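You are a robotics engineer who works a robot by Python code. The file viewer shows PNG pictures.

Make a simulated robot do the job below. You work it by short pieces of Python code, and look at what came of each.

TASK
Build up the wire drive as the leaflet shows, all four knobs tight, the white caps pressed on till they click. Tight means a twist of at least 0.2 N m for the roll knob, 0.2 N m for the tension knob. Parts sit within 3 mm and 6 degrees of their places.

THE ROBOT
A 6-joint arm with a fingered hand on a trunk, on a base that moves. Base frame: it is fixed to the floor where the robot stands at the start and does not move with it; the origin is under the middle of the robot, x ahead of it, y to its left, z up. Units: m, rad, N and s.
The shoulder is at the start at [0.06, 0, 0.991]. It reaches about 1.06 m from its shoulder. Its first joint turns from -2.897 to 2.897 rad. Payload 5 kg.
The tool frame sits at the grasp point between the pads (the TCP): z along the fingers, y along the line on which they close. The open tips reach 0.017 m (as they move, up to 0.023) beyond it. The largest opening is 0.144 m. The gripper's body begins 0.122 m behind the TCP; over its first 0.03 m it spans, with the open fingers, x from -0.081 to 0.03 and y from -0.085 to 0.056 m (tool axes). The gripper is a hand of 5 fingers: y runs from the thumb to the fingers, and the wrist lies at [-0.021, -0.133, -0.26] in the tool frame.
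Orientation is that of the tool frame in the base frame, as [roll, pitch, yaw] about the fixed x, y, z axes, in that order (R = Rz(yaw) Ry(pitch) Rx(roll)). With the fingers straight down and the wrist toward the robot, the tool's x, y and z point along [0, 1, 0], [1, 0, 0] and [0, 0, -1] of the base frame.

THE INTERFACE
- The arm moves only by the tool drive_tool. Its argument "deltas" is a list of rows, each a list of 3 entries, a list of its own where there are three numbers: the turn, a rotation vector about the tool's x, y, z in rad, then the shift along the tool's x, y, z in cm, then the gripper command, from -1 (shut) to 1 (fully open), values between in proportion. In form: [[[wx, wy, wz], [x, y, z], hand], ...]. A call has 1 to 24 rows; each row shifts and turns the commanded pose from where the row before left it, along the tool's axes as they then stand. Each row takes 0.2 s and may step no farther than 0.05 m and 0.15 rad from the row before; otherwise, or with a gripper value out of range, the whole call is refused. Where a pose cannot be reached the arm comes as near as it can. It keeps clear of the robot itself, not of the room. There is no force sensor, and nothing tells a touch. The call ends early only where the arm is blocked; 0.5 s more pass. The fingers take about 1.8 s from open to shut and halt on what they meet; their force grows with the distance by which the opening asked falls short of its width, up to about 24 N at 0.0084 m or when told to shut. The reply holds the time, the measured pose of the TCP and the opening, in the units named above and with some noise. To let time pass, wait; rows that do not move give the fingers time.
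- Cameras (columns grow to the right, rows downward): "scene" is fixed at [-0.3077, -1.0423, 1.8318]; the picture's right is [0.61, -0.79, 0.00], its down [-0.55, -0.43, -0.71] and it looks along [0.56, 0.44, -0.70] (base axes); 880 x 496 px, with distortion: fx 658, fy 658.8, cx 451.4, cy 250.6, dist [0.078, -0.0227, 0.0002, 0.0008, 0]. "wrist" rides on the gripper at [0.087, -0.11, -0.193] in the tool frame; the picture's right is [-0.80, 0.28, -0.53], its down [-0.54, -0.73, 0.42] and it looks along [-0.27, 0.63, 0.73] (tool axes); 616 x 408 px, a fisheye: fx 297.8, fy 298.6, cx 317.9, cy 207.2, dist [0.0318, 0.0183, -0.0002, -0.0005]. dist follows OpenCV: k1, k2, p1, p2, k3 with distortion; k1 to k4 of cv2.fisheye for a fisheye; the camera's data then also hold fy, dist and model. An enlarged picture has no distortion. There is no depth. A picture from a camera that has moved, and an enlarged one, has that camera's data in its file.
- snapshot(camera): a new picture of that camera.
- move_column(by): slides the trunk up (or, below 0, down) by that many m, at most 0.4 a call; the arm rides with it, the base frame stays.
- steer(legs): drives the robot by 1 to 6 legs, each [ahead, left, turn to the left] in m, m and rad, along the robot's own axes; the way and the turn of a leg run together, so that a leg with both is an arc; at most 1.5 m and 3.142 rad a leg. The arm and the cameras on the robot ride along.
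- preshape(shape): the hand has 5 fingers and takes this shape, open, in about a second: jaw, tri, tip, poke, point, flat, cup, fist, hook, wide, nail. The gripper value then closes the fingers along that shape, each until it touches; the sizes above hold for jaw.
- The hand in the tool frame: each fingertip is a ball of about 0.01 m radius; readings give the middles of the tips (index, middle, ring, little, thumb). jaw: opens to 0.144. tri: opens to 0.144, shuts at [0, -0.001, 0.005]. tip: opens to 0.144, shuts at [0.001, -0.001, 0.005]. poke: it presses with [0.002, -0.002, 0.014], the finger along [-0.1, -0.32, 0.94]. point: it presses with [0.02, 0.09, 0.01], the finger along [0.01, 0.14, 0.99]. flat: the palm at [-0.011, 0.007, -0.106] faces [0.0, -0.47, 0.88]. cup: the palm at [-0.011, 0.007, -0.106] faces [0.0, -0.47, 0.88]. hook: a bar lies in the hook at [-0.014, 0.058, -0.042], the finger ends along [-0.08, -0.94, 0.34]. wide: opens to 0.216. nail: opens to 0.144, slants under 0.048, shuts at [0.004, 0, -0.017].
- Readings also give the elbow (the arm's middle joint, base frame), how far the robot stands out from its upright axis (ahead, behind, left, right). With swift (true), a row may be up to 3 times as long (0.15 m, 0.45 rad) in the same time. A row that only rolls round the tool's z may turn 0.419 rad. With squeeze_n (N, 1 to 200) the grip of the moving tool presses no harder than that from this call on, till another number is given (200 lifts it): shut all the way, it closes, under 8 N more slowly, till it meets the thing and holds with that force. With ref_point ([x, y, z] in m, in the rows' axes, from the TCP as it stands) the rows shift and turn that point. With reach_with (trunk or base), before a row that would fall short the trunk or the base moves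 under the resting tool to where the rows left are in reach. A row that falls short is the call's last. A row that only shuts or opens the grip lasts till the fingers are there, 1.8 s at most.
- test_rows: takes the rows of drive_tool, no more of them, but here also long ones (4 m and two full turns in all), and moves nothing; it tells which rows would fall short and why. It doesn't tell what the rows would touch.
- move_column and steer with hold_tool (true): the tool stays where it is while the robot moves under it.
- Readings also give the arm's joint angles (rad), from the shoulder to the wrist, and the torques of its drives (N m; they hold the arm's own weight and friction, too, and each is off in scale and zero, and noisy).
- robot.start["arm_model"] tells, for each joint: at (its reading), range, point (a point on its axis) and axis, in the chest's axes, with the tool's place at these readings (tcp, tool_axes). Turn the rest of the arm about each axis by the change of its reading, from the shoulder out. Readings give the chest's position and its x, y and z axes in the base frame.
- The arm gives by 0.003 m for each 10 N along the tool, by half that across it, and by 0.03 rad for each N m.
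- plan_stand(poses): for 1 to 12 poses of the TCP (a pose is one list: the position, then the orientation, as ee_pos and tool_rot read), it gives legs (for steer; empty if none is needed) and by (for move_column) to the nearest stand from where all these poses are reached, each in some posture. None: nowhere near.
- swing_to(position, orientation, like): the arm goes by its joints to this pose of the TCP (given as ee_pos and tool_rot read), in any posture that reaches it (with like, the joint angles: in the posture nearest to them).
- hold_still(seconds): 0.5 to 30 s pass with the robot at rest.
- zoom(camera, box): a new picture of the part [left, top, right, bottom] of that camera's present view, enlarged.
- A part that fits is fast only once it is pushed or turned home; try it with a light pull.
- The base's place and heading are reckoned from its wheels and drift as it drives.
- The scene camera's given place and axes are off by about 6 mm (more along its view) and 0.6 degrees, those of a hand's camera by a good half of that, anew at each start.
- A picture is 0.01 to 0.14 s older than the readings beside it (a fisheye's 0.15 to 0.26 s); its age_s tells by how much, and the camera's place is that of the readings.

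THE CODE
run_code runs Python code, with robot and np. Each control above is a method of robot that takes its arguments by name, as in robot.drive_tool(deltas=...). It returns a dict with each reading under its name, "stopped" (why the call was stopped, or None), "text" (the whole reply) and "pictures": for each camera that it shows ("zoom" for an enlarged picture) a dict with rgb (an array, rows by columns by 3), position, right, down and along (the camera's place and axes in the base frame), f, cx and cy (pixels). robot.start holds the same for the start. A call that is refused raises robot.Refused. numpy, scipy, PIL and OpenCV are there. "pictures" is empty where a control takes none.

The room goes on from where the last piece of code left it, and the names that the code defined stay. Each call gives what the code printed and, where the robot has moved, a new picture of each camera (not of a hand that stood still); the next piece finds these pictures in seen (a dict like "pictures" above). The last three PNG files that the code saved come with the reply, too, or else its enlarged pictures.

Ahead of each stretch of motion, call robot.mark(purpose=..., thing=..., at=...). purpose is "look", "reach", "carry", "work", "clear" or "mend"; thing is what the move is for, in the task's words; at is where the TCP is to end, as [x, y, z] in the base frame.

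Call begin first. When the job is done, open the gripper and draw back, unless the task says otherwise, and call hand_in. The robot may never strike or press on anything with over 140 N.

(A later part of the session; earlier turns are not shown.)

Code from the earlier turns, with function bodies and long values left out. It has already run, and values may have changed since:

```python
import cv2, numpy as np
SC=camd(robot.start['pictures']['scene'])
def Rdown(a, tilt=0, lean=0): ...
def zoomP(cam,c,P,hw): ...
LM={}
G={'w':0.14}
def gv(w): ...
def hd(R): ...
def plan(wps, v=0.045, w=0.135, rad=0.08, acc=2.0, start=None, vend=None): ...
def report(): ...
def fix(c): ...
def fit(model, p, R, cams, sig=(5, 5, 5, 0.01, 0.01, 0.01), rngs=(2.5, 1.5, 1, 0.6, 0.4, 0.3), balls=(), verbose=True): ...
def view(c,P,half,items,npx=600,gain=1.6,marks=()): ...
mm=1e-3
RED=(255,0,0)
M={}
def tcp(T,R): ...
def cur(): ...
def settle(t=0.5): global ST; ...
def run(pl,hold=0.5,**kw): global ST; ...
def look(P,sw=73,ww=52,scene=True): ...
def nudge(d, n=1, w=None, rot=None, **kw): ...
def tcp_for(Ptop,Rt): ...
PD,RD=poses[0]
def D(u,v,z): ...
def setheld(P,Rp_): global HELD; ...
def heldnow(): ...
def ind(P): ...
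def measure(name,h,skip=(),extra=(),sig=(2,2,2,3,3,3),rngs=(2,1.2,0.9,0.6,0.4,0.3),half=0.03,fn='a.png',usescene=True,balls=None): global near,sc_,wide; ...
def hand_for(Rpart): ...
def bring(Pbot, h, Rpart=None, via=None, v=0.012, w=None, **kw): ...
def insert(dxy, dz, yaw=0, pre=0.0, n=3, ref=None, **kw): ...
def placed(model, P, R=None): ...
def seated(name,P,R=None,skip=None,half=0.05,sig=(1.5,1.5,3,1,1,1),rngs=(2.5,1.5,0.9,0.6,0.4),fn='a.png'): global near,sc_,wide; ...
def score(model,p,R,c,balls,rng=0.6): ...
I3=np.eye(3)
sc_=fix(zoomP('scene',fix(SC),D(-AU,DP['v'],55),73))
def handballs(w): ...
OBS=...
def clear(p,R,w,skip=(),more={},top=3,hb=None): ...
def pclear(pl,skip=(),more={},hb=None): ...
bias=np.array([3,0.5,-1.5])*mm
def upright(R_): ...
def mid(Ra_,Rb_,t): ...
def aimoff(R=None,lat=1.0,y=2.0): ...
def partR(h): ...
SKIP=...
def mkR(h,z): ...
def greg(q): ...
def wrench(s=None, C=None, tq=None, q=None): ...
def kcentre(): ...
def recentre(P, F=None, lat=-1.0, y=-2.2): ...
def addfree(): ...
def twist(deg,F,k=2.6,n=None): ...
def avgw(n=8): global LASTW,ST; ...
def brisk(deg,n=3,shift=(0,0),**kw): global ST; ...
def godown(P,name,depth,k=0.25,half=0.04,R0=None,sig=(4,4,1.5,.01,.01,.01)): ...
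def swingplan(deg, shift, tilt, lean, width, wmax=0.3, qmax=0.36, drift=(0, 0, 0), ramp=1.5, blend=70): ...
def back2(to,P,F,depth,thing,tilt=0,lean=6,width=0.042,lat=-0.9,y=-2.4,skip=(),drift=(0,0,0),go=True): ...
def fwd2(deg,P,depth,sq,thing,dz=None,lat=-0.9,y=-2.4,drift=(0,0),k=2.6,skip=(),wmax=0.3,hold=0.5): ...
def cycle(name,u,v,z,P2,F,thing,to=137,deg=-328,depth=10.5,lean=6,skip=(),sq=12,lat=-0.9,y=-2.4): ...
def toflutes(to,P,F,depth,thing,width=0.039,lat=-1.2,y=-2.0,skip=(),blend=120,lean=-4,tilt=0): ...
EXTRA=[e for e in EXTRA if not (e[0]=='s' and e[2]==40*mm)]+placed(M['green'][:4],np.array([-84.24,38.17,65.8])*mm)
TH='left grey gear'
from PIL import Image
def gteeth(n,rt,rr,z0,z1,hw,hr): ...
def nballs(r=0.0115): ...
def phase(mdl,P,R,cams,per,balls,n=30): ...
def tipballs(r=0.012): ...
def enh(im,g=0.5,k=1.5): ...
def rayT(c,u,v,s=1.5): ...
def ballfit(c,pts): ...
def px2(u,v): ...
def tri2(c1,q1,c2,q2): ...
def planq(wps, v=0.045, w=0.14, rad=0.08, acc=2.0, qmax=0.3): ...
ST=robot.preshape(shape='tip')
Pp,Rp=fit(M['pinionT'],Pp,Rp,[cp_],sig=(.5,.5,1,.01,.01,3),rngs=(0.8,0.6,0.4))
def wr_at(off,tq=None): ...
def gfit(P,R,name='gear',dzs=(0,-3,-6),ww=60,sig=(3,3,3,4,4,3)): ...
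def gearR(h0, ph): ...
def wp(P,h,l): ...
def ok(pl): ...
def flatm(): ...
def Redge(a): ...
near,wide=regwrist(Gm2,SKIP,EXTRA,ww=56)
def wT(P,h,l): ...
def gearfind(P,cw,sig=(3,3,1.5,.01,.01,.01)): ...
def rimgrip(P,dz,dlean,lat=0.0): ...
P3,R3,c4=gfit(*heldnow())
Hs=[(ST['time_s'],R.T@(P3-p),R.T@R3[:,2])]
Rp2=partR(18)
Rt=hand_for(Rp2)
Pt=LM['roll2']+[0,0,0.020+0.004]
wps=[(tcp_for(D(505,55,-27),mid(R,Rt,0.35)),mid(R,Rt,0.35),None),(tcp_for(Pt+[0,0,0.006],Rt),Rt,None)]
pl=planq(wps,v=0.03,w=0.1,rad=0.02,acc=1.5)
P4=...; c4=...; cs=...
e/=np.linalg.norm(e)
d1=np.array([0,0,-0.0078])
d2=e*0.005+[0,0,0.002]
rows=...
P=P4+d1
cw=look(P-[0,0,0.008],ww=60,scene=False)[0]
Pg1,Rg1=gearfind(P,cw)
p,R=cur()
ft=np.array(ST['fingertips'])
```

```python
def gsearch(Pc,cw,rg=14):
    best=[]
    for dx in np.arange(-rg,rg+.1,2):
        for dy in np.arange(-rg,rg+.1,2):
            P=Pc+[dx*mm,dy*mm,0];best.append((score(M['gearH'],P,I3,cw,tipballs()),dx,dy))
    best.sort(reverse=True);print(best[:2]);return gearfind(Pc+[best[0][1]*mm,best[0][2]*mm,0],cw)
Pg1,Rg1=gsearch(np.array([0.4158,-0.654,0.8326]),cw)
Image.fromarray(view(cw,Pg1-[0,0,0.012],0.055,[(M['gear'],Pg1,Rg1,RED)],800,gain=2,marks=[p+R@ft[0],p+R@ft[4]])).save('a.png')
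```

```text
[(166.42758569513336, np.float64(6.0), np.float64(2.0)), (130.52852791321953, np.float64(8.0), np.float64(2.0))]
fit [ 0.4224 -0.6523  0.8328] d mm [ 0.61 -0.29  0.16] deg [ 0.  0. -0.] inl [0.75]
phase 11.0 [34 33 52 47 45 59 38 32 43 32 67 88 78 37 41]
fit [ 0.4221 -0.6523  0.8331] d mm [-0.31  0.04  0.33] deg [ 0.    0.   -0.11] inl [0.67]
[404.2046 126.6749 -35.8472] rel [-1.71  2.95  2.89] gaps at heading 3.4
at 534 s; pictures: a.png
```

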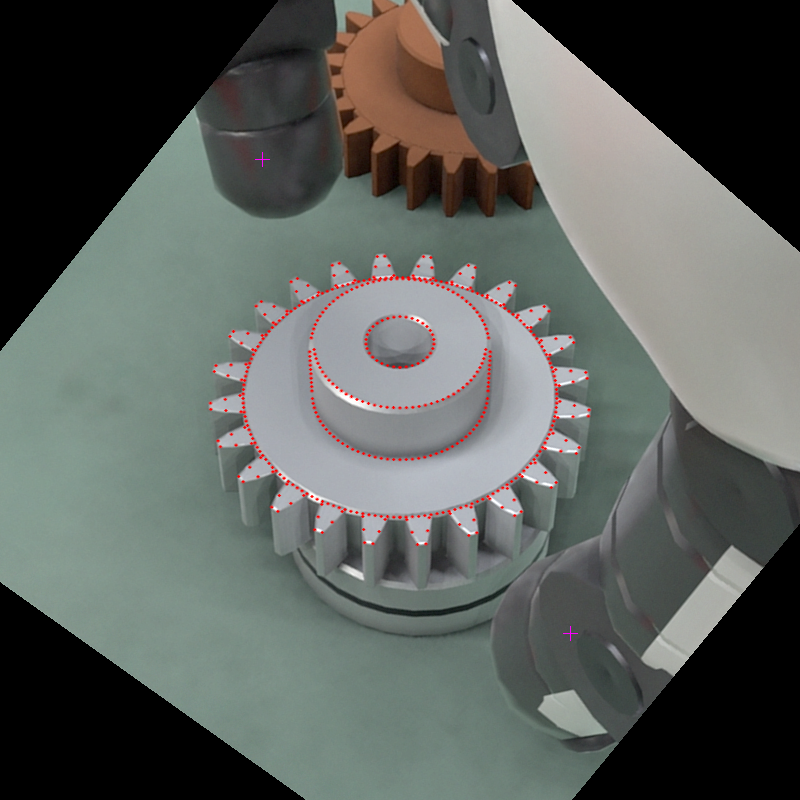

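```python
Rn=Rdown(18.4,0,-0.6);tg=tcp(Pg1+aimoff(Rn,1.0,1.0)+[0,0,-0.0152],Rn);p,R=cur()
run(plan([(tg+[0,0,0.008],mid(R,Rn,0.6),0.062),(tg,Rn,0.058)],v=0.007,w=0.06,rad=0.004,acc=1))
Pg2,Rg2,cw=gfit(Pg1,Rg1,dzs=(0,),sig=(3,3,3,.01,.01,2));print(hd(Rg2)-hd(Rg1))
p,R=cur();ft=np.array(ST['fingertips']);print('tip heights',[round(float((p+R@f-Pg2)@Rg2[:,2]*1000+20),1) for f in (ft[0],ft[4])])
Image.fromarray(view(cw,Pg2-[0,0,0.012],0.055,[(M['gear'],Pg2,Rg2,RED)],800,gain=2,marks=[p+R@ft[0],p+R@ft[4]])).save('a.png')
```

```text
t 536.2 p [ 0.4246 -0.6534  0.8221] hd 18.3 zaxis [ 0.0066  0.0047 -1.    ] w 0.0601 idx [0.     0.04   0.0061] thumb [ 0.0001 -0.0408  0.004 ] stopped None
 err mm [ 0.7 -2.1 -0.6] rot [ 0.0014  0.0033 -0.0011] ee-cam [-0.7 -0.5 -0.6] tq [0.01, -26.14, -0.5, -13.37, 1.36, 0.88, -0.03]
[367] [ 0.4232 -0.6531  0.8328] rel [ 0.06 -0.27 15.55] axis [ 0. -0.  1.]
0.26975540275226706
tip heights [3.5, 4.9]
at 536 s; pictures: scene, wrist, a.png
```

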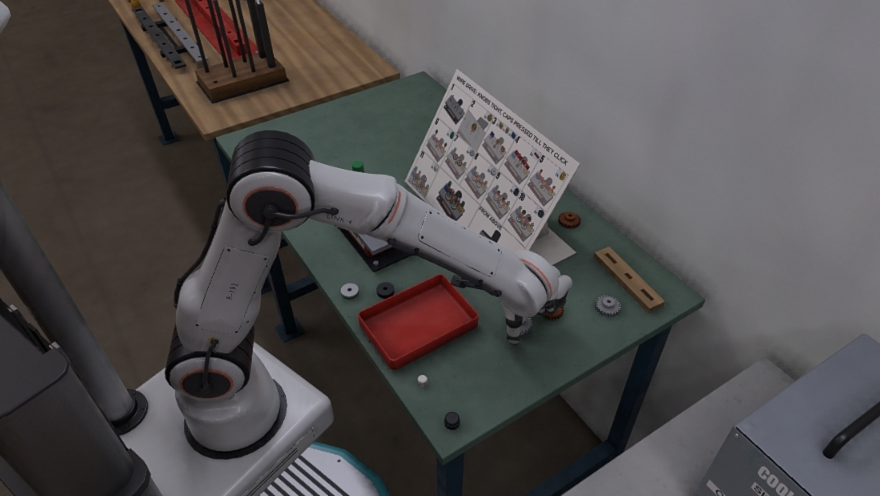

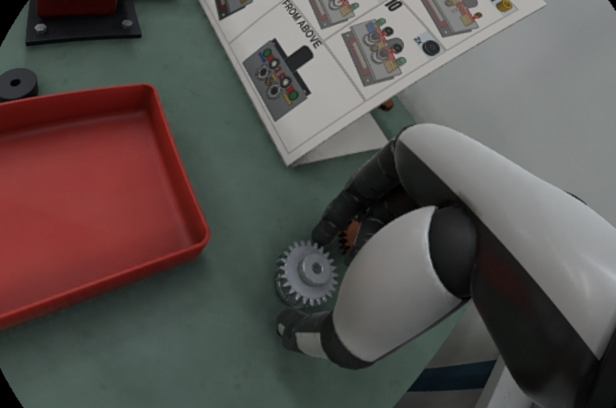

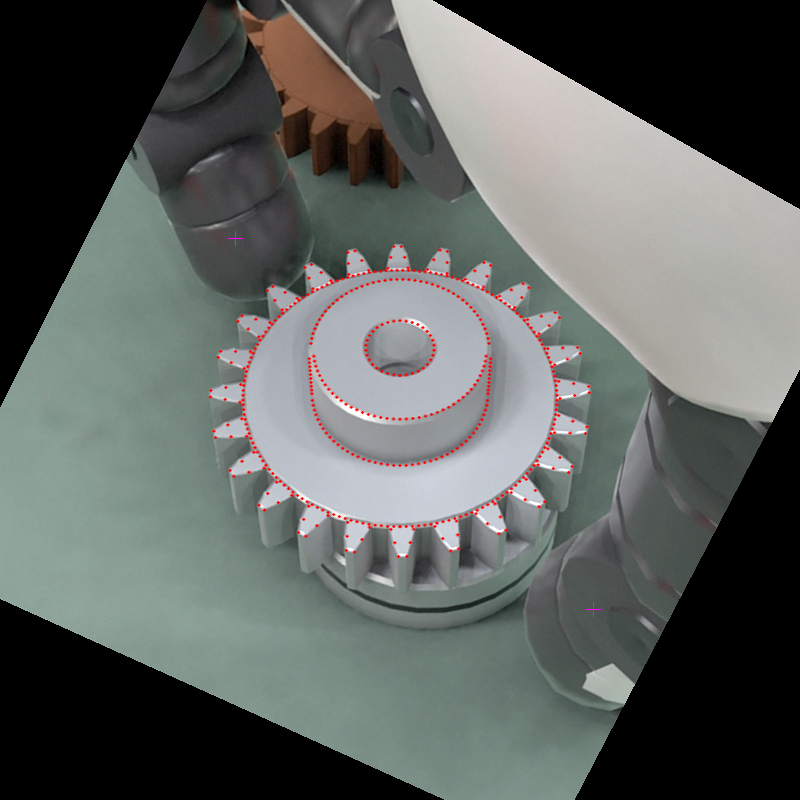

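```python
def tiph(P,Rq,h=20):
    p,R=cur();ft=np.array(ST['fingertips']);print('tip heights',[round(float((p+R@f-P)@Rq[:,2]*1000+h),1) for f in (ft[0],ft[4])],'in hand',(R.T@(P-p)*1000).round(2),(R.T@Rq[:,2]).round(4))
p,R=cur();la=np.array([-R[1,1],R[0,1],0]);d=la*0.001+[0,0,0.0004];setheld(Pg2-d,Rg2)
run(dict(rows=[[[0,0,0],(100*R.T@d).tolist(),gv(0.058)],[[0,0,0],[0,0,0],-1]],P=[p+d],R=[R],w=0),hold=0,squeeze_n=12)
robot.mark(purpose='carry',thing=TH,at=list(map(float,D(-36.58,0,32))))
nudge([0,0,0.012],2);wrench()
P2,R2,c3=gfit(*heldnow(),dzs=(0,-2));setheld(P2,R2);tiph(P2,R2)
Image.fromarray(view(c3,P2-[0,0,0.012],0.055,[(M['gear'],P2,R2,RED)],800,gain=2)).save('a.png')
RpL=gearR(-45,-4.6);RtL=hand_for(RpL);print(hd(RtL),RtL[:,2])
for zb in (40,30,27): print(zb,clear(tcp_for(D(-36.58,0,zb+20),RtL),RtL,0.0465,skip=('rL',),top=4))
RpL2=gearR(7,-4.6);RtL2=hand_for(RpL2);print(hd(RtL2))
for zb in (40,30,27): print(zb,clear(tcp_for(D(-36.58,0,zb+20),RtL2),RtL2,0.0465,skip=('rL',),top=4))
```

```text
t 537.8 p [ 0.4247 -0.6506  0.8231] hd 18.4 zaxis [ 0.0063  0.008  -0.9999] w 0.0466 idx [0.0003 0.0323 0.0052] thumb [-0.0004 -0.0338  0.0036] stopped None
 err mm [0.4 1.9 0.6] rot [0.0033 0.0002 0.0014] ee-cam [-0.6 -1.8  0.4] tq [-0.46, -25.86, -0.38, -14.19, 1.61, 0.86, -0.04]
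t 539.2 p [ 0.4252 -0.6507  0.8347] hd 18.4 zaxis [ 0.0076  0.0066 -0.9999] w 0.0467 idx [0.0003 0.0323 0.0052] thumb [-0.0004 -0.0338  0.0036] stopped None
 err mm [ 0.5 -0.1 -0.4] rot [-0.0014 -0.0013  0.0002] ee-cam [-0.6 -0.8 -0.7] tq [0.05, -25.9, -0.74, -14.45, 1.54, 0.96, -0.01]
F uvz [-0.1  0.2 -1.7] twist -0.03 +- 0.05 res [ 0.3  0.8 -0.3  0.1  0.3 -0.1]
[344, 340] [ 0.4229 -0.6516  0.8447] rel [-0.86 -1.42 14.84] axis [-0.0082  0.0139  0.9999]
tip heights [5.0, 6.2] in hand [ -0.1   -2.28 -10.05] [ 0.0196  0.006  -0.9998]
-45.02526361972266 [ 0.0166  0.0124 -0.9998]
40 [(2.7, 'idx', 'apL'), (9.5, 'idx', 'gM'), (14.4, 'inail', 'aL'), (28.1, 'idx', 'aR')]
30 [(2.1, 'idx', 'apL'), (4.4, 'inail', 'aL'), (4.5, 'idx', 'gM'), (22.2, 'idx', 'aR')]
27 [(1.4, 'inail', 'aL'), (2.1, 'idx', 'apL'), (4.1, 'idx', 'gM'), (20.9, 'idx', 'aR')]
-0.025863447408694607
40 [(0.4, 'idx', 'apL'), (8.6, 'idx', 'kL'), (12.0, 'idx', 'gL'), (14.4, 'inail', 'aL')]
30 [(-0.4, 'idx', 'apL'), (4.4, 'inail', 'aL'), (6.9, 'idx', 'kL'), (7.7, 'idx', 'gL')]
27 [(-0.4, 'idx', 'apL'), (1.4, 'inail', 'aL'), (6.3, 'idx', 'kL'), (7.3, 'idx', 'gL')]
at 539 s; pictures: scene, wrist, a.png
```

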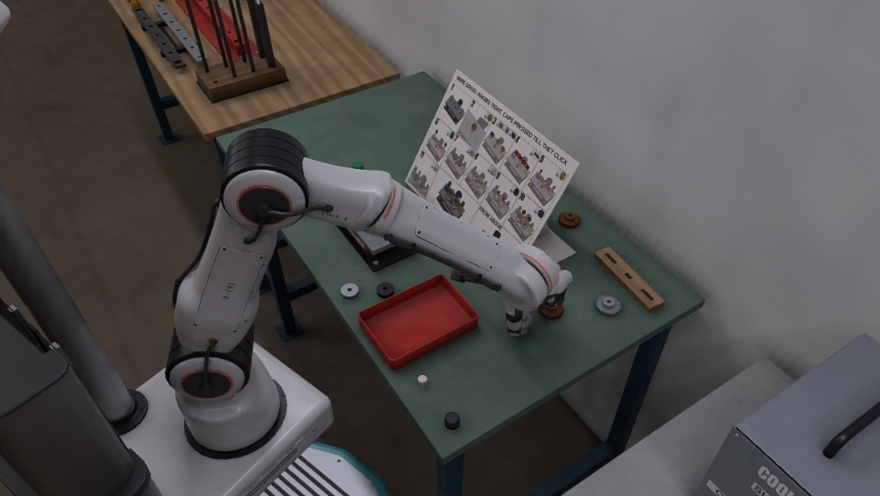

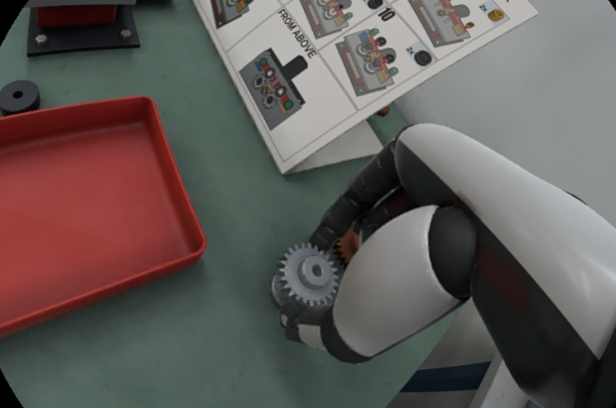

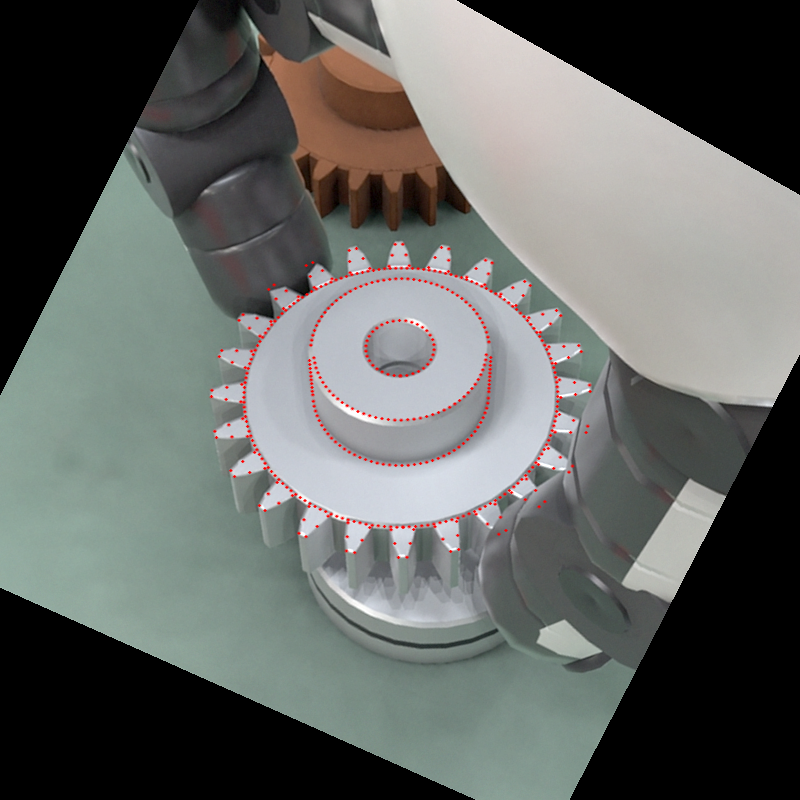

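```python
wps=[wp(D(350,95,25),10,0),wp(D(210,65,75),-8,1),wp(D(120,30,112),-22,0),(tcp_for(D(-20,2,100),RtL),RtL,None),(tcp_for(D(-36.58,0,80)+bias*0.3,RtL),RtL,None),(tcp_for(D(-36.58,0,66)+bias*0.3,RtL),RtL,None)]
pl=planq(wps,v=0.04,rad=0.035);pclear(pl,skip=('roll2',),hb=lambda w:handballs(0.0465))
if ok(pl):
    run(pl);wrench()
    P2,R2,c3=gfit(*heldnow(),dzs=(0,-2));setheld(P2,R2);tiph(P2,R2)
    P_,R_=measure('gear',0.02,skip=SKIP,extra=EXTRA,sig=(1,1,1,1,1,1),rngs=(0.9,0.6,0.4,0.3),half=0.055,usescene=False)
```

```text
least clearance [((4.9, 'idx', 'apL'), 16), ((8.4, 'idx', 'apL'), 16), ((12.3, 'idx', 'apL'), 15)]
rows 17 ikerr 0.0000 maxdq 0.28 sv 0.057 q4 1.94..2.24 q [-0.59  0.09  0.    1.95 -1.09  1.26  1.4 ] leaf ('idx', np.float64(0.068))
every row is in reach
t 543.6 p [ 0.4437 -0.1946  0.9248] hd -45.4 zaxis [ 0.0144  0.0163 -0.9998] w 0.0468 idx [0.0003 0.0323 0.0052] thumb [-0.0004 -0.0338  0.0036] stopped None
 err mm [ 0.9  1.  -0.9] rot [ 0.0039  0.0023 -0.0069] ee-cam [-1.7  0.5  0.3] tq [0.29, -22.28, -0.43, -15.1, -2.4, -0.48, -0.02]
F uvz [-0.2 -0.5 -0.7] twist -0.03 +- 0.04 res [ 0.7 -0.8 -0.1  0.6 -0.3 -0.2]
[336, 334] [ 0.442  -0.1926  0.9354] rel [-0.61 -1.58 15.41] axis [0.0268 0.0062 0.9996]
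tip heights [4.6, 5.4] in hand [  0.42  -2.6  -10.61] [ 0.0451  0.0129 -0.9989]
reg shift mm [ 2.81  0.29 -2.23] deg [-0.1  -0.17  0.04] scores [1012, 1012, 1010, 916, 774]
fit [ 0.4449 -0.1924  0.9329] d mm [ 0.11 -0.16 -0.29] deg [0.07 0.07 0.07] inl [0.71]
top [-39.82   4.08  62.7 ] bottom [-39.49   3.69  42.71] rel [-1.5  0.6 15.1] axis [-0.017  0.019  1.   ] yaw 55.5
at 544 s; pictures: scene, wrist, a.png
```

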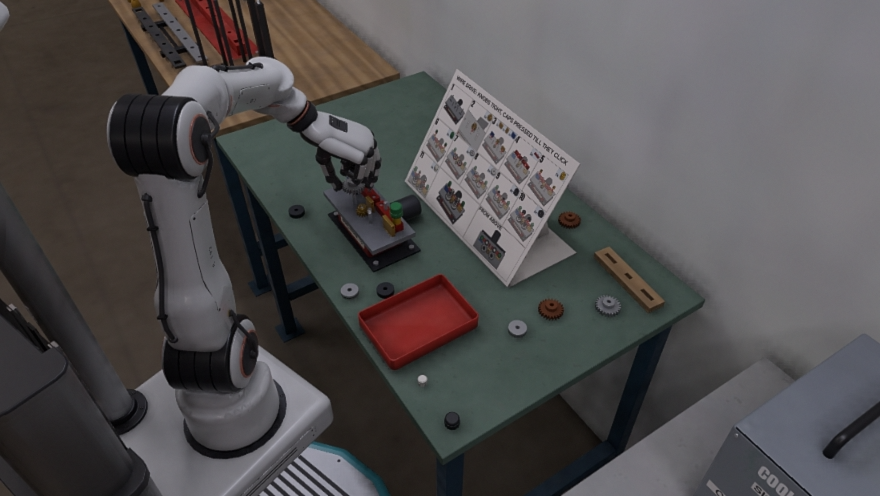

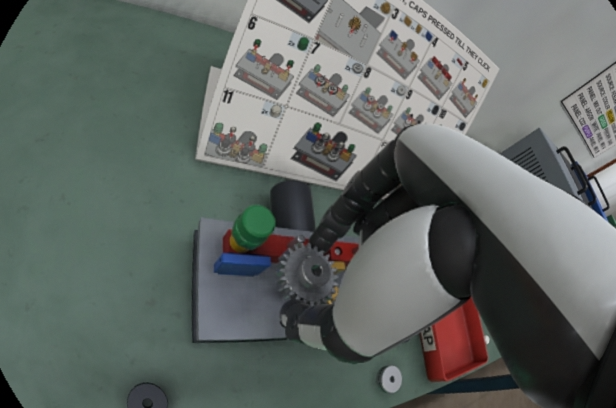

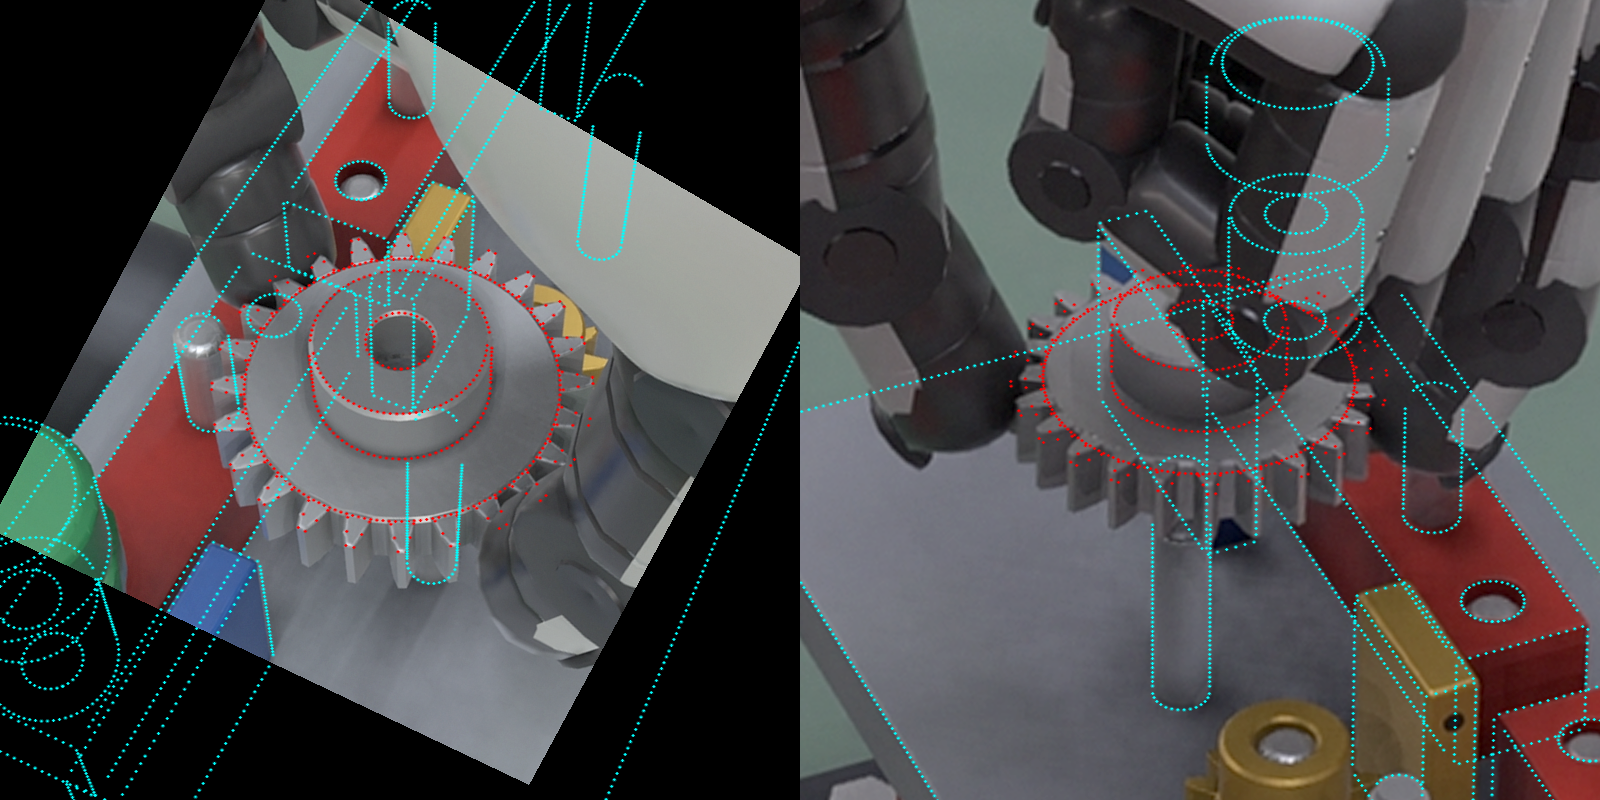

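```python
P_,R_=fit(M['gear'],P_,R_,[near,sc_],sig=(1,1,1,1,1,1),rngs=(1.2,0.9,0.6,0.4,0.3),balls=tipballs(0.0105));setheld(P_,R_);print(ind(P_-R_[:,2]*0.02))
b=ind(P_-R_[:,2]*0.02);k=0.85;tgb=D(b[0]+k*(-36.58-b[0]),b[1]+k*(0-b[1]),42)
bring(tgb,0.02,v=0.004)
P_,R_=measure('gear',0.02,skip=SKIP,extra=EXTRA,sig=(1.5,1.5,1.5,1,1,1),rngs=(1.5,0.9,0.6,0.4,0.3),half=0.055,usescene=True)
```

```text
fit [ 0.4449 -0.192   0.9336] d mm [0.01 0.48 0.74] deg [ 0.23  0.27 -0.14] inl [0.72, 0.25]
[-40.0003   3.4318  43.4505]
t 545.7 p [ 0.4401 -0.1977  0.9223] hd -45.3 zaxis [ 0.0403  0.0162 -0.9991] w 0.0468 idx [0.0003 0.0323 0.0052] thumb [-0.0004 -0.0338  0.0036] stopped None
 err mm [-2.4 -1.5  1.2] rot [-0.0039  0.0053  0.0009] ee-cam [-2.1 -1.7  1.8] tq [-0.24, -20.68, -0.64, -15.52, -2.41, -0.37, 0.02]
reg shift mm [ 2.38 -0.1  -1.18] deg [-0.07 -0.42  0.11] scores [1054, 1051, 1051, 1005, 962]
fit [ 0.4406 -0.1955  0.9321] d mm [-0.03 -0.04 -0.09] deg [-0.11 -0.08  0.12] inl [0.75, 0.23]
top [-35.57   0.91  61.91] bottom [-35.46   1.03  41.91] rel [-2.   1.  15.7] axis [-0.006 -0.006  1.   ] yaw 55.6
at 546 s; pictures: scene, wrist, a.png
```

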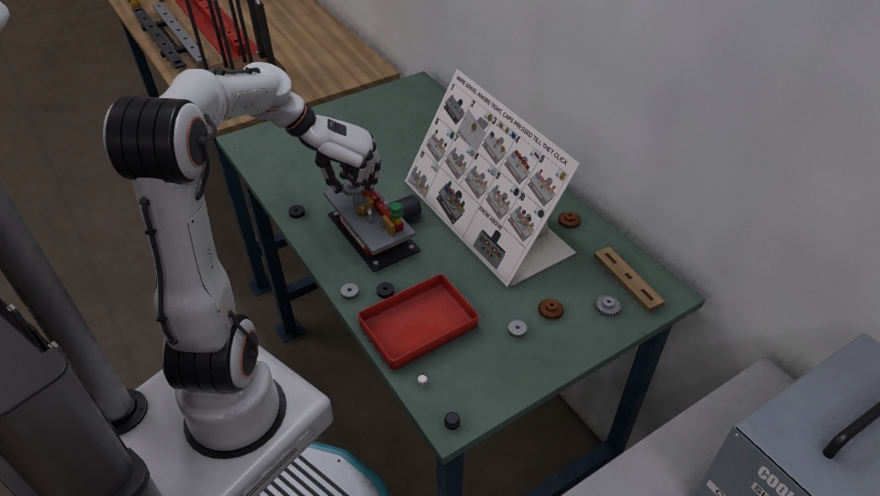

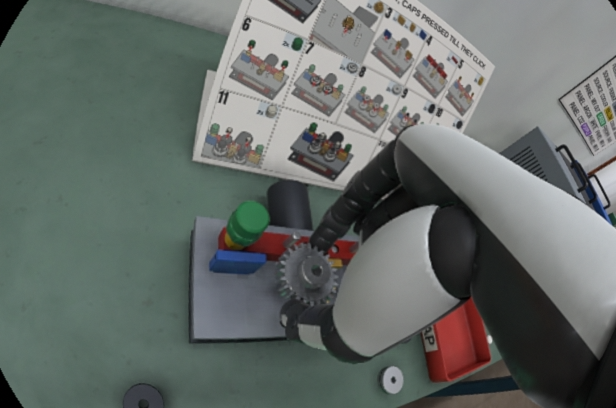

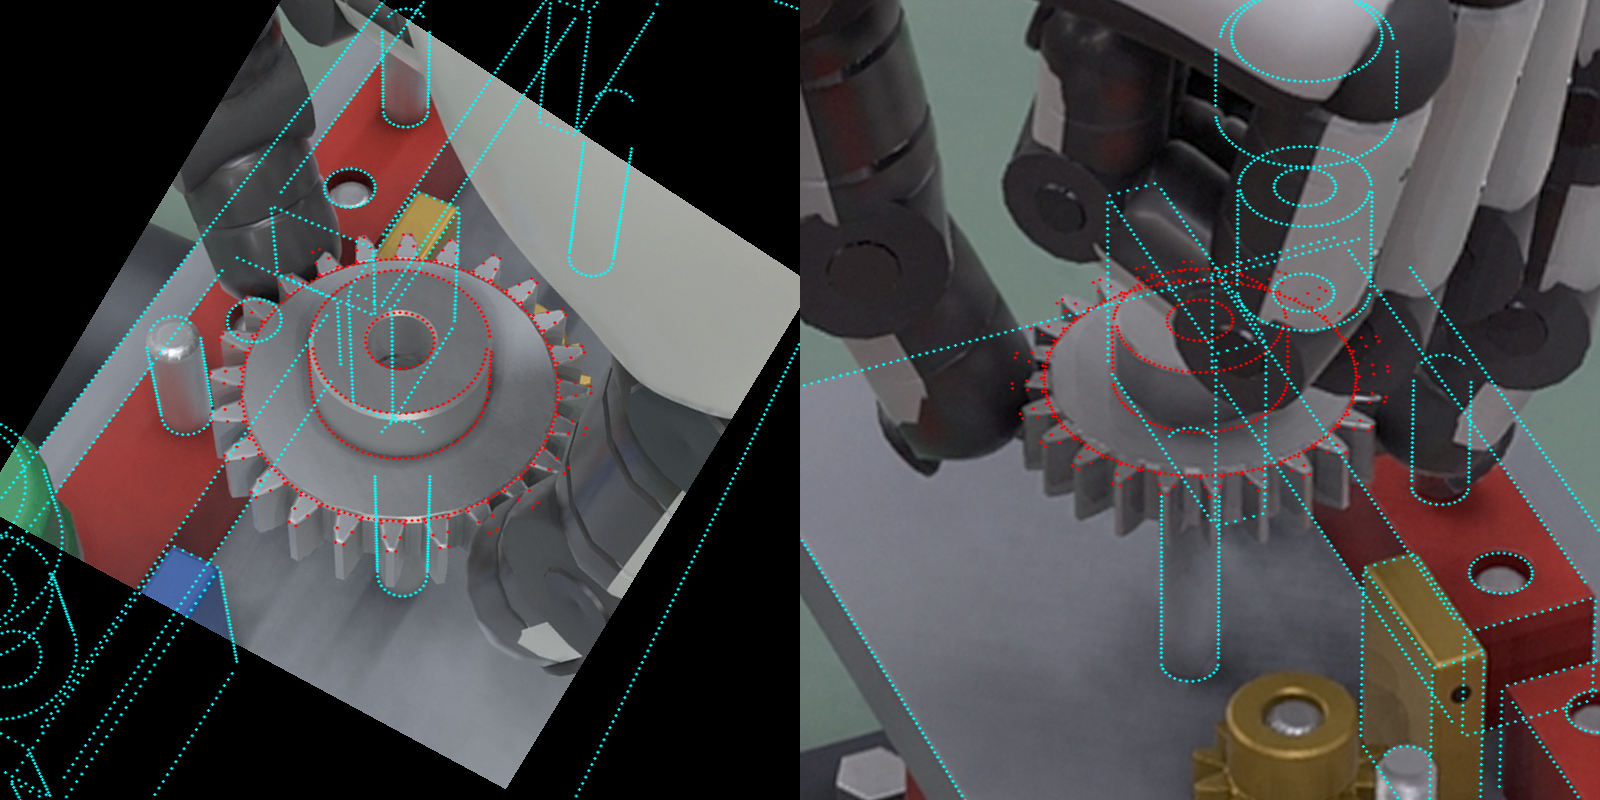

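```python
insert((-1.05,-0.95),7,n=2);wrench()
P_,R_=measure('gear',0.02,skip=SKIP,extra=EXTRA,sig=(1.5,1.5,2.5,1.5,1.5,1),rngs=(2.5,1.5,0.9,0.6,0.4,0.3),half=0.055,usescene=True);tiph(P_,R_)
```

```text
t 547.2 p [ 0.4386 -0.1977  0.9163] hd -45.3 zaxis [ 0.0461  0.0213 -0.9987] w 0.0466 idx [0.0003 0.0323 0.0052] thumb [-0.0004 -0.0338  0.0036] stopped None
 err mm [-3.4 -1.3  2.1] rot [ 0.0063  0.0015 -0.0004] ee-cam [-0.2  0.1  0.3] tq [0.34, -21.4, -0.5, -15.0, -2.4, -0.15, -0.08]
F uvz [-1.1  0.4 -1.7] twist -0.03 +- 0.04 res [ 0.6  0.1 -0.6  0.5 -0.1 -0.3]
reg shift mm [ 2.38  0.84 -2.01] deg [-0.03 -0.41  0.1 ] scores [1077, 1072, 994, 963, 941]
fit [ 0.4388 -0.1948  0.9252] d mm [-0.09 -0.06 -0.  ] deg [ 0.97 -0.79 -0.08] inl [0.76, 0.21]
top [-35.71  -0.93  55.03] bottom [-36.15  -0.59  35.04] rel [-2.2  0.8 15.7] axis [ 0.022 -0.017  1.   ] yaw 55.6
tip heights [4.6, 4.8] in hand [  0.58  -2.76 -10.97] [ 0.0243  0.0206 -0.9995]
at 547 s; pictures: scene, wrist, a.png
```

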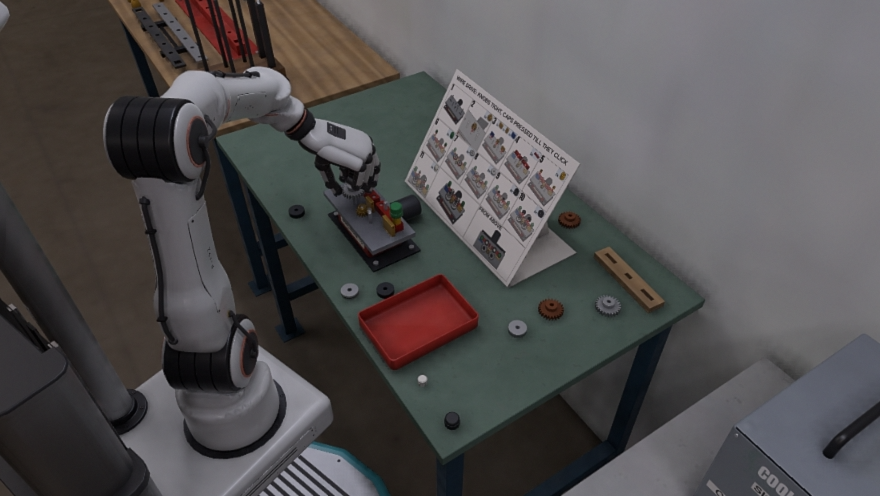

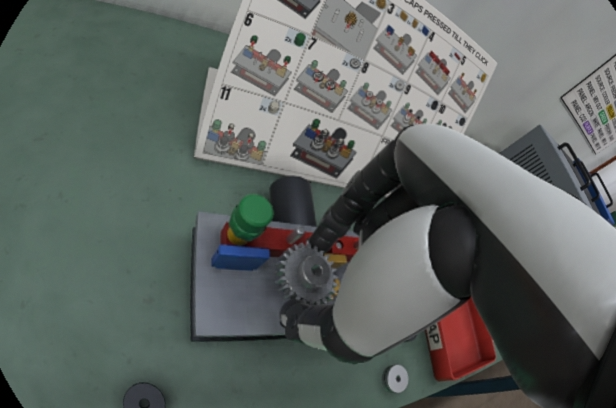

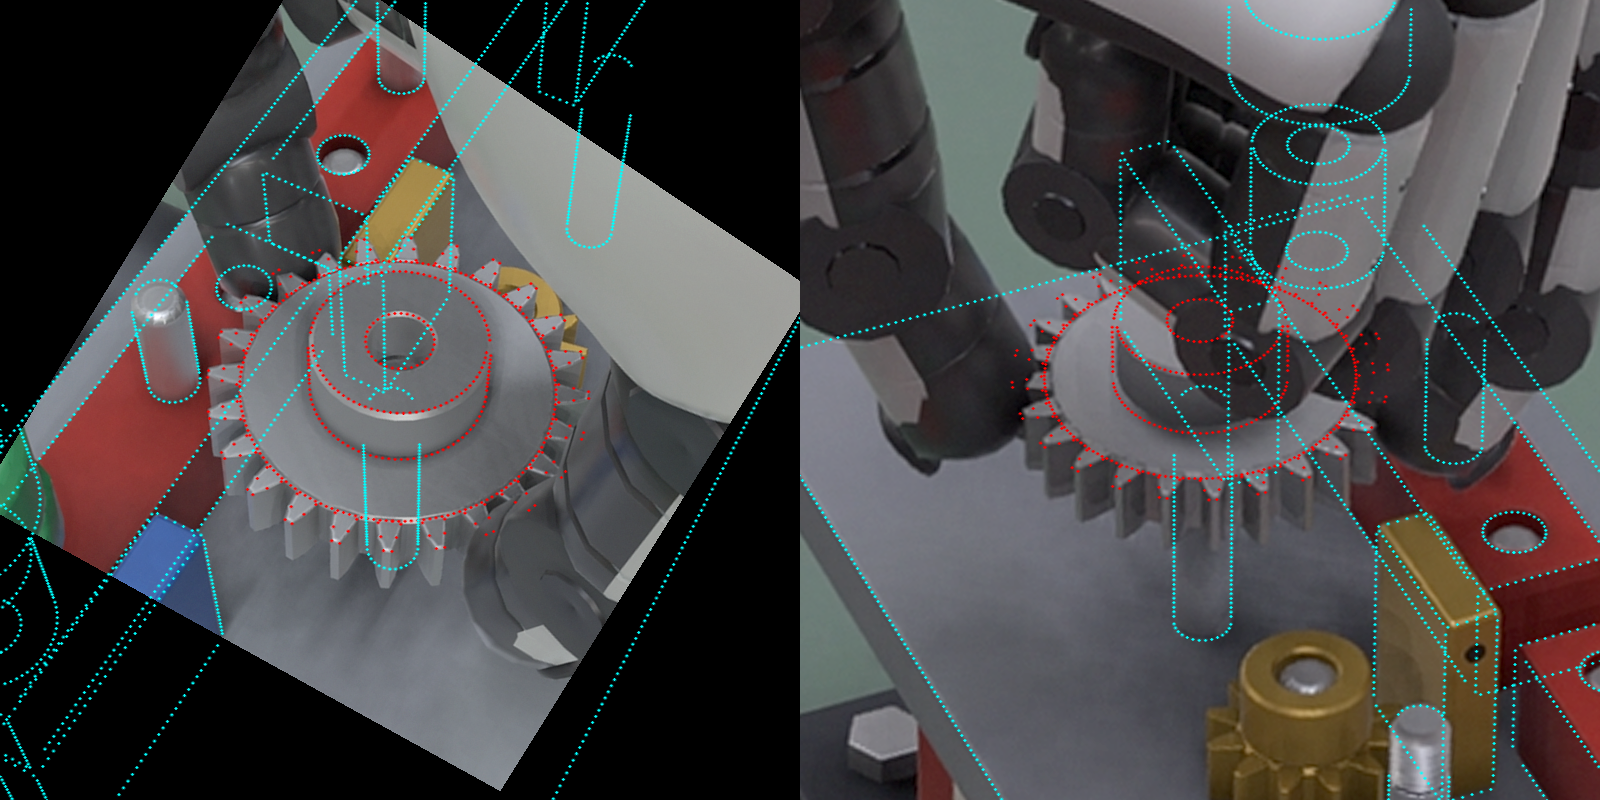

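```python
insert((-0.7,0.9),8.2,n=2);wrench()
P_,R_=measure('gear',0.02,skip=SKIP,extra=EXTRA,sig=(1.5,1.5,2.5,1.5,1.5,1),rngs=(2.5,1.5,0.9,0.6,0.4,0.3),half=0.055,usescene=True);tiph(P_,R_)
```

```text
t 548.6 p [ 0.4403 -0.1963  0.9093] hd -45.3 zaxis [ 0.0469  0.0209 -0.9987] w 0.0466 idx [-0.0002  0.0313  0.0048] thumb [-0.0002 -0.0353  0.0043] stopped None
 err mm [-1.7  0.2  3.1] rot [ 0.0002  0.0065 -0.003 ] ee-cam [-1.8 -1.9 -0.7] tq [1.05, -21.71, -0.36, -15.32, -2.73, -0.27, 0.06]
F uvz [-1.  -1.8 -1.4] twist 0.03 +- 0.04 res [ 0.5 -0.  -0.5  0.5 -0.1 -0.2]
reg shift mm [ 2.08 -0.37 -2.98] deg [-0.26 -0.13  0.05] scores [1058, 1056, 1048, 1047, 936]
fit [ 0.44   -0.1944  0.9168] d mm [-0.38  0.14 -0.41] deg [-0.7   0.73  0.15] inl [0.73, 0.22]
top [-36.42   0.05  46.61] bottom [-36.44   0.18  26.61] rel [-2.5  1.1 15.3] axis [ 0.001 -0.006  1.   ] yaw 55.7
tip heights [5.3, 4.4] in hand [  0.39  -3.14 -10.58] [ 0.0418  0.021  -0.9989]
at 549 s; pictures: scene, wrist, a.png
```

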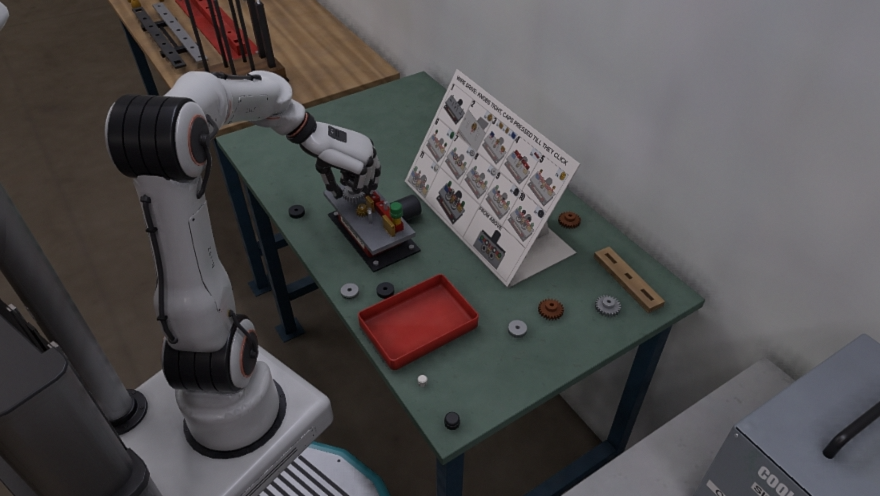

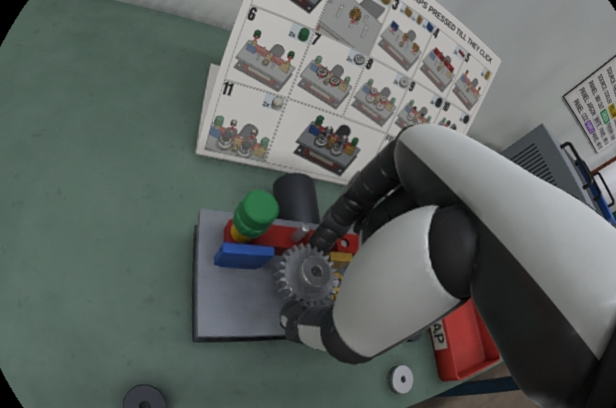

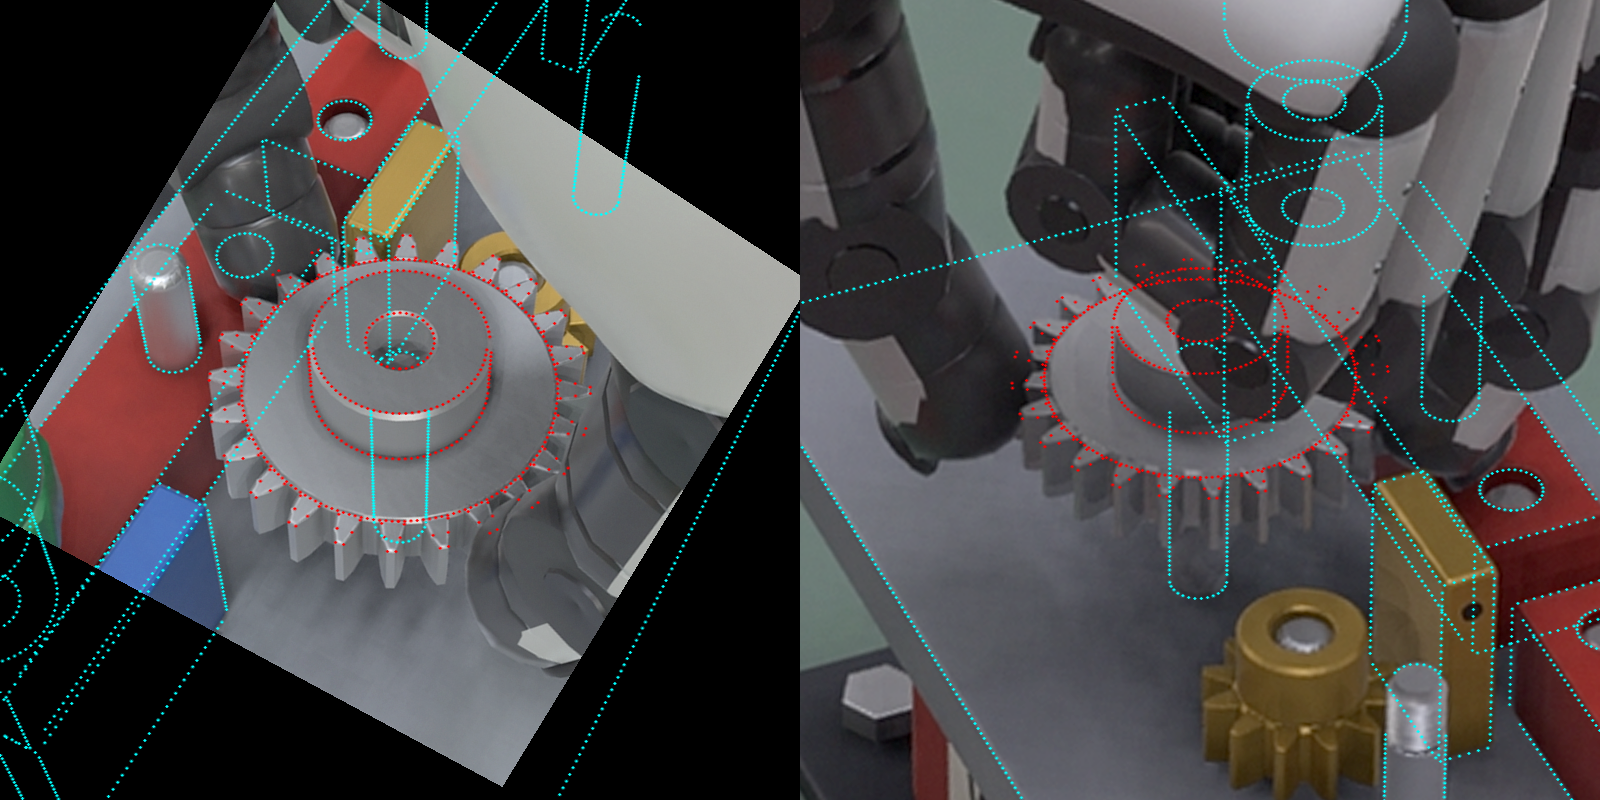

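```python
robot.mark(purpose='clear',thing=TH,at=list(map(float,D(-36.58,0,70))))
ST=robot.drive_tool(deltas=[[[0,0,0],[0,0,0],gv(0.056)]],squeeze_n=200);G['w']=0.056;settle();report()
Rg0=R_.copy()
P_,R_=seated('gear',D(-36.58,0,20),Rg0,skip=SKIP,half=0.055,sig=(.7,.7,5,1,1,3),rngs=(2.5,1.5,0.9,0.6,0.4));print('yaw',(hd(R_)-hd(RD))%15)
```

```text
t 550.6 p [ 0.4406 -0.1965  0.9089] hd -45.3 zaxis [ 0.0476  0.0206 -0.9987] w 0.0579 idx [0.0006 0.0399 0.0065] thumb [ 0.0001 -0.0401  0.0038] stopped None
reg shift mm [ 2.23 -0.46 -3.16] deg [-0.07 -0.21  0.12] scores [1216, 1216, 1195, 1187, 1096]
fit [ 0.4397 -0.1943  0.8898] d mm [-0.24 -0.2  -0.38] deg [0.53 0.17 1.68] inl [0.61, 0.38]
top at [-36.31  -0.17  19.62] axis [ 0.009 -0.     1.   ]
yaw 12.338875636973427
at 551 s; pictures: scene, wrist, a.png
```

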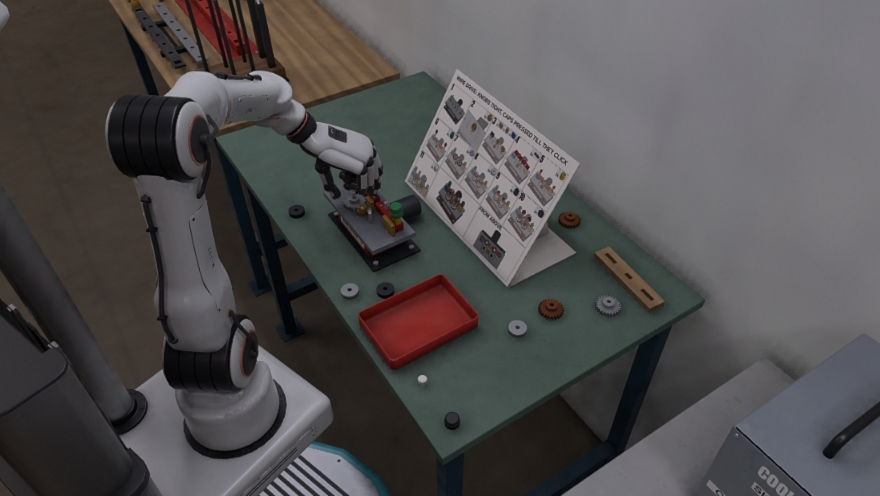

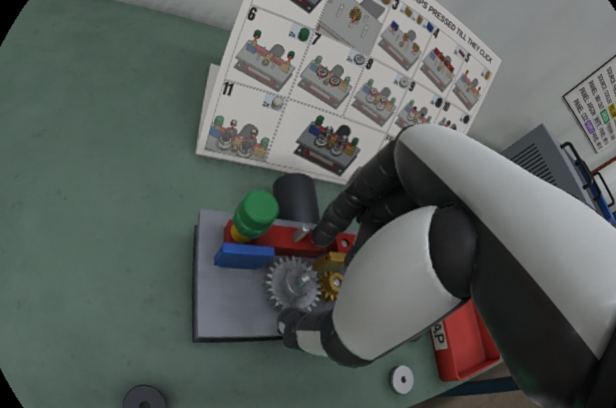

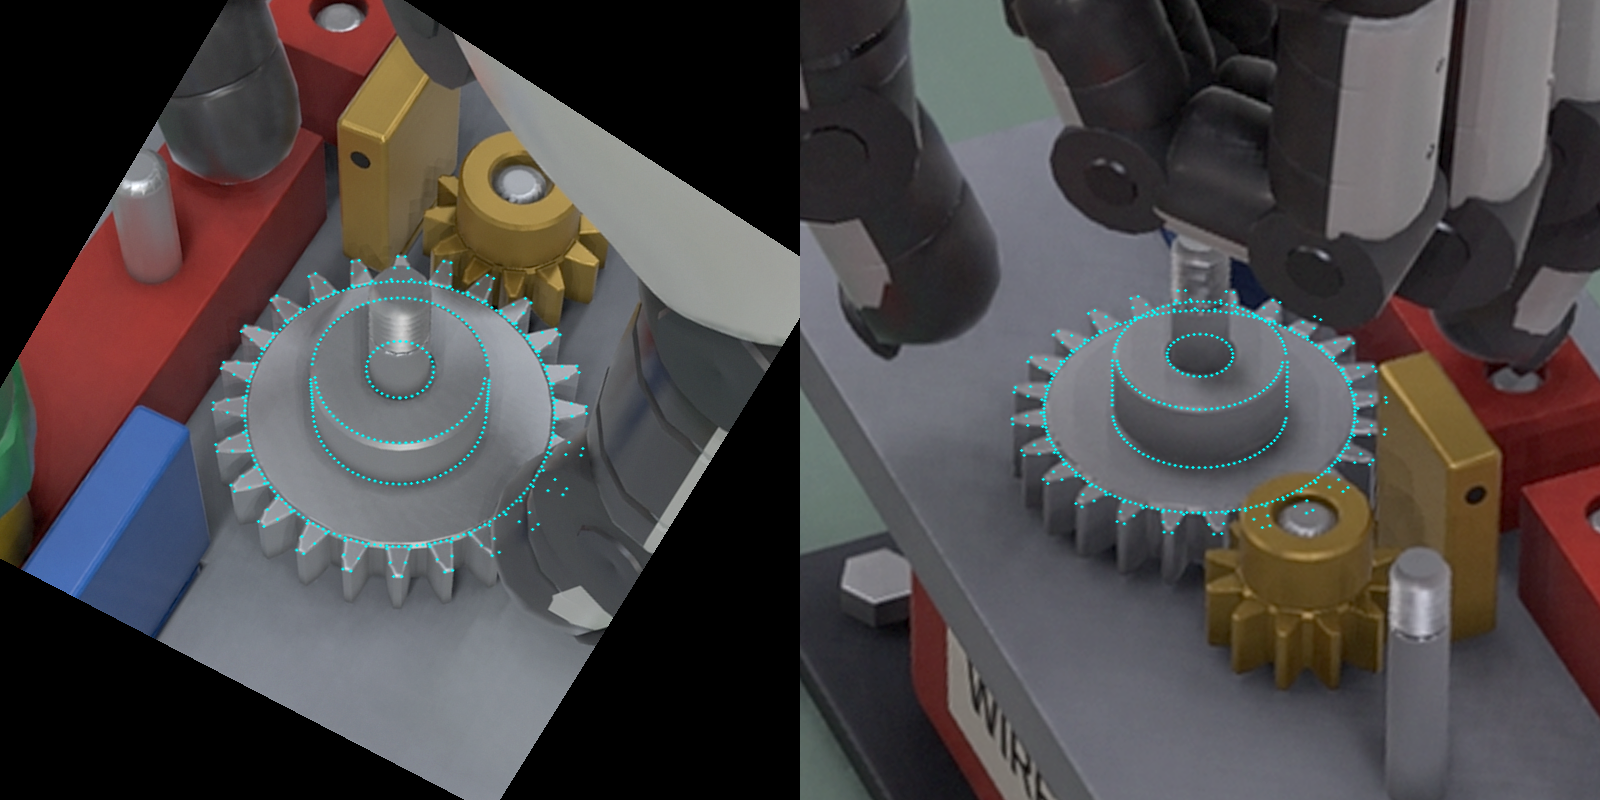

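```python
GLp,GLr=ind(P_),R_.copy()
EXTRA=EXTRA+placed(M['gear'],np.array([-36.5,0,19.8])*mm,RD.T@upright(R_));OBS['geL']=('c',-36.58,0,26,0,10);OBS['hubL']=('c',-36.58,0,12,0,20)
Pp,Rp=fit(M['pinionT'],Pp,Rp,[near,sc_],sig=(.5,.5,1,.01,.01,4),rngs=(1,0.8,0.6,0.4),balls=tipballs());print('pinion phase',(hd(Rp)-hd(RD))%30)
cs=fix(zoomP('scene',fix(SC),LM['gear1'],73))
Pq,Rq=fit(M['gearH'],LM['gear1'],I3,[cs],sig=(3,3,.1,.01,.01,.01),rngs=(3,2,1.2,0.8,0.6));Rq=phase(M['gear'][6:],Pq,Rq,[cs],15,[],15)
Pg,Rg_=fit(M['gear'],Pq,Rq,[cs],sig=(2,2,.1,.01,.01,3),rngs=(0.8,0.6,0.4));gp=(np.degrees(np.arctan2(Rg_[1,0],Rg_[0,0]))+7.5)%15;print(ind(Pg),gp)
h1=gp+15*round((32-gp)/15);TH='right grey gear'
p,R=cur();Rh=Rdown(h1,0,-7.3);e=np.array([np.cos(np.radians(h1)),np.sin(np.radians(h1)),0])
tg=tcp(Pg-e*0.0036+[0,0,0.030],Rh)
wps=[(p+[0,0,0.05],R,0.056),(tcp(D(60,25,115),Rdown(-30,0,0)),Rdown(-30,0,0),0.05),(tcp(D(230,65,110),Rdown(-5,0,2)),Rdown(-5,0,2),0.05),(tcp(D(440,160,60),Rdown(h1-8,0,-4)),Rdown(h1-8,0,-4),0.05),(tg+[0,0,0.02],Rh,0.05),(tg,Rh,0.05)]
pl=planq(wps,v=0.046,rad=0.05);pclear(pl,skip=('gear1',));ok(pl);print(h1)
Image.fromarray(view(cs,Pg,0.1,[(M['gear'],Pg,Rg_,RED)],800)).save('a.png')
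```

```text
fit [ 0.4281 -0.2289  0.8899] d mm [-0.03 -0.41  0.  ] deg [-0.   -0.   -0.75] inl [0.53, 0.57]
pinion phase 23.497705049100347
fit [ 0.5809 -0.7635  0.821 ] d mm [0.26 0.26 0.  ] deg [ 0. -0.  0.] inl [0.47]
phase 4.0 [34 36 32 50 79 61 38 34 36 33 33 42 44 38 40]
fit [ 0.5811 -0.7635  0.821 ] d mm [0.11 0.04 0.  ] deg [ 0.   -0.    0.15] inl [0.48]
[460.0926 312.5002 -47.3435] 11.64954725342427
least clearance [((3.9, 'idx', 'apL'), 0), ((4.0, 'idx', 'apL'), 0), ((14.3, 'idx', 'apL'), 1)]
rows 20 ikerr 0.0000 maxdq 0.29 sv 0.071 q4 1.07..2.17 q [ 0.79  0.84  0.    1.08  0.47  1.3  -1.96] leaf ('idx', np.float64(0.098))
every row is in reach
26.64954725342427
at 551 s; pictures: scene, wrist, a.png
```

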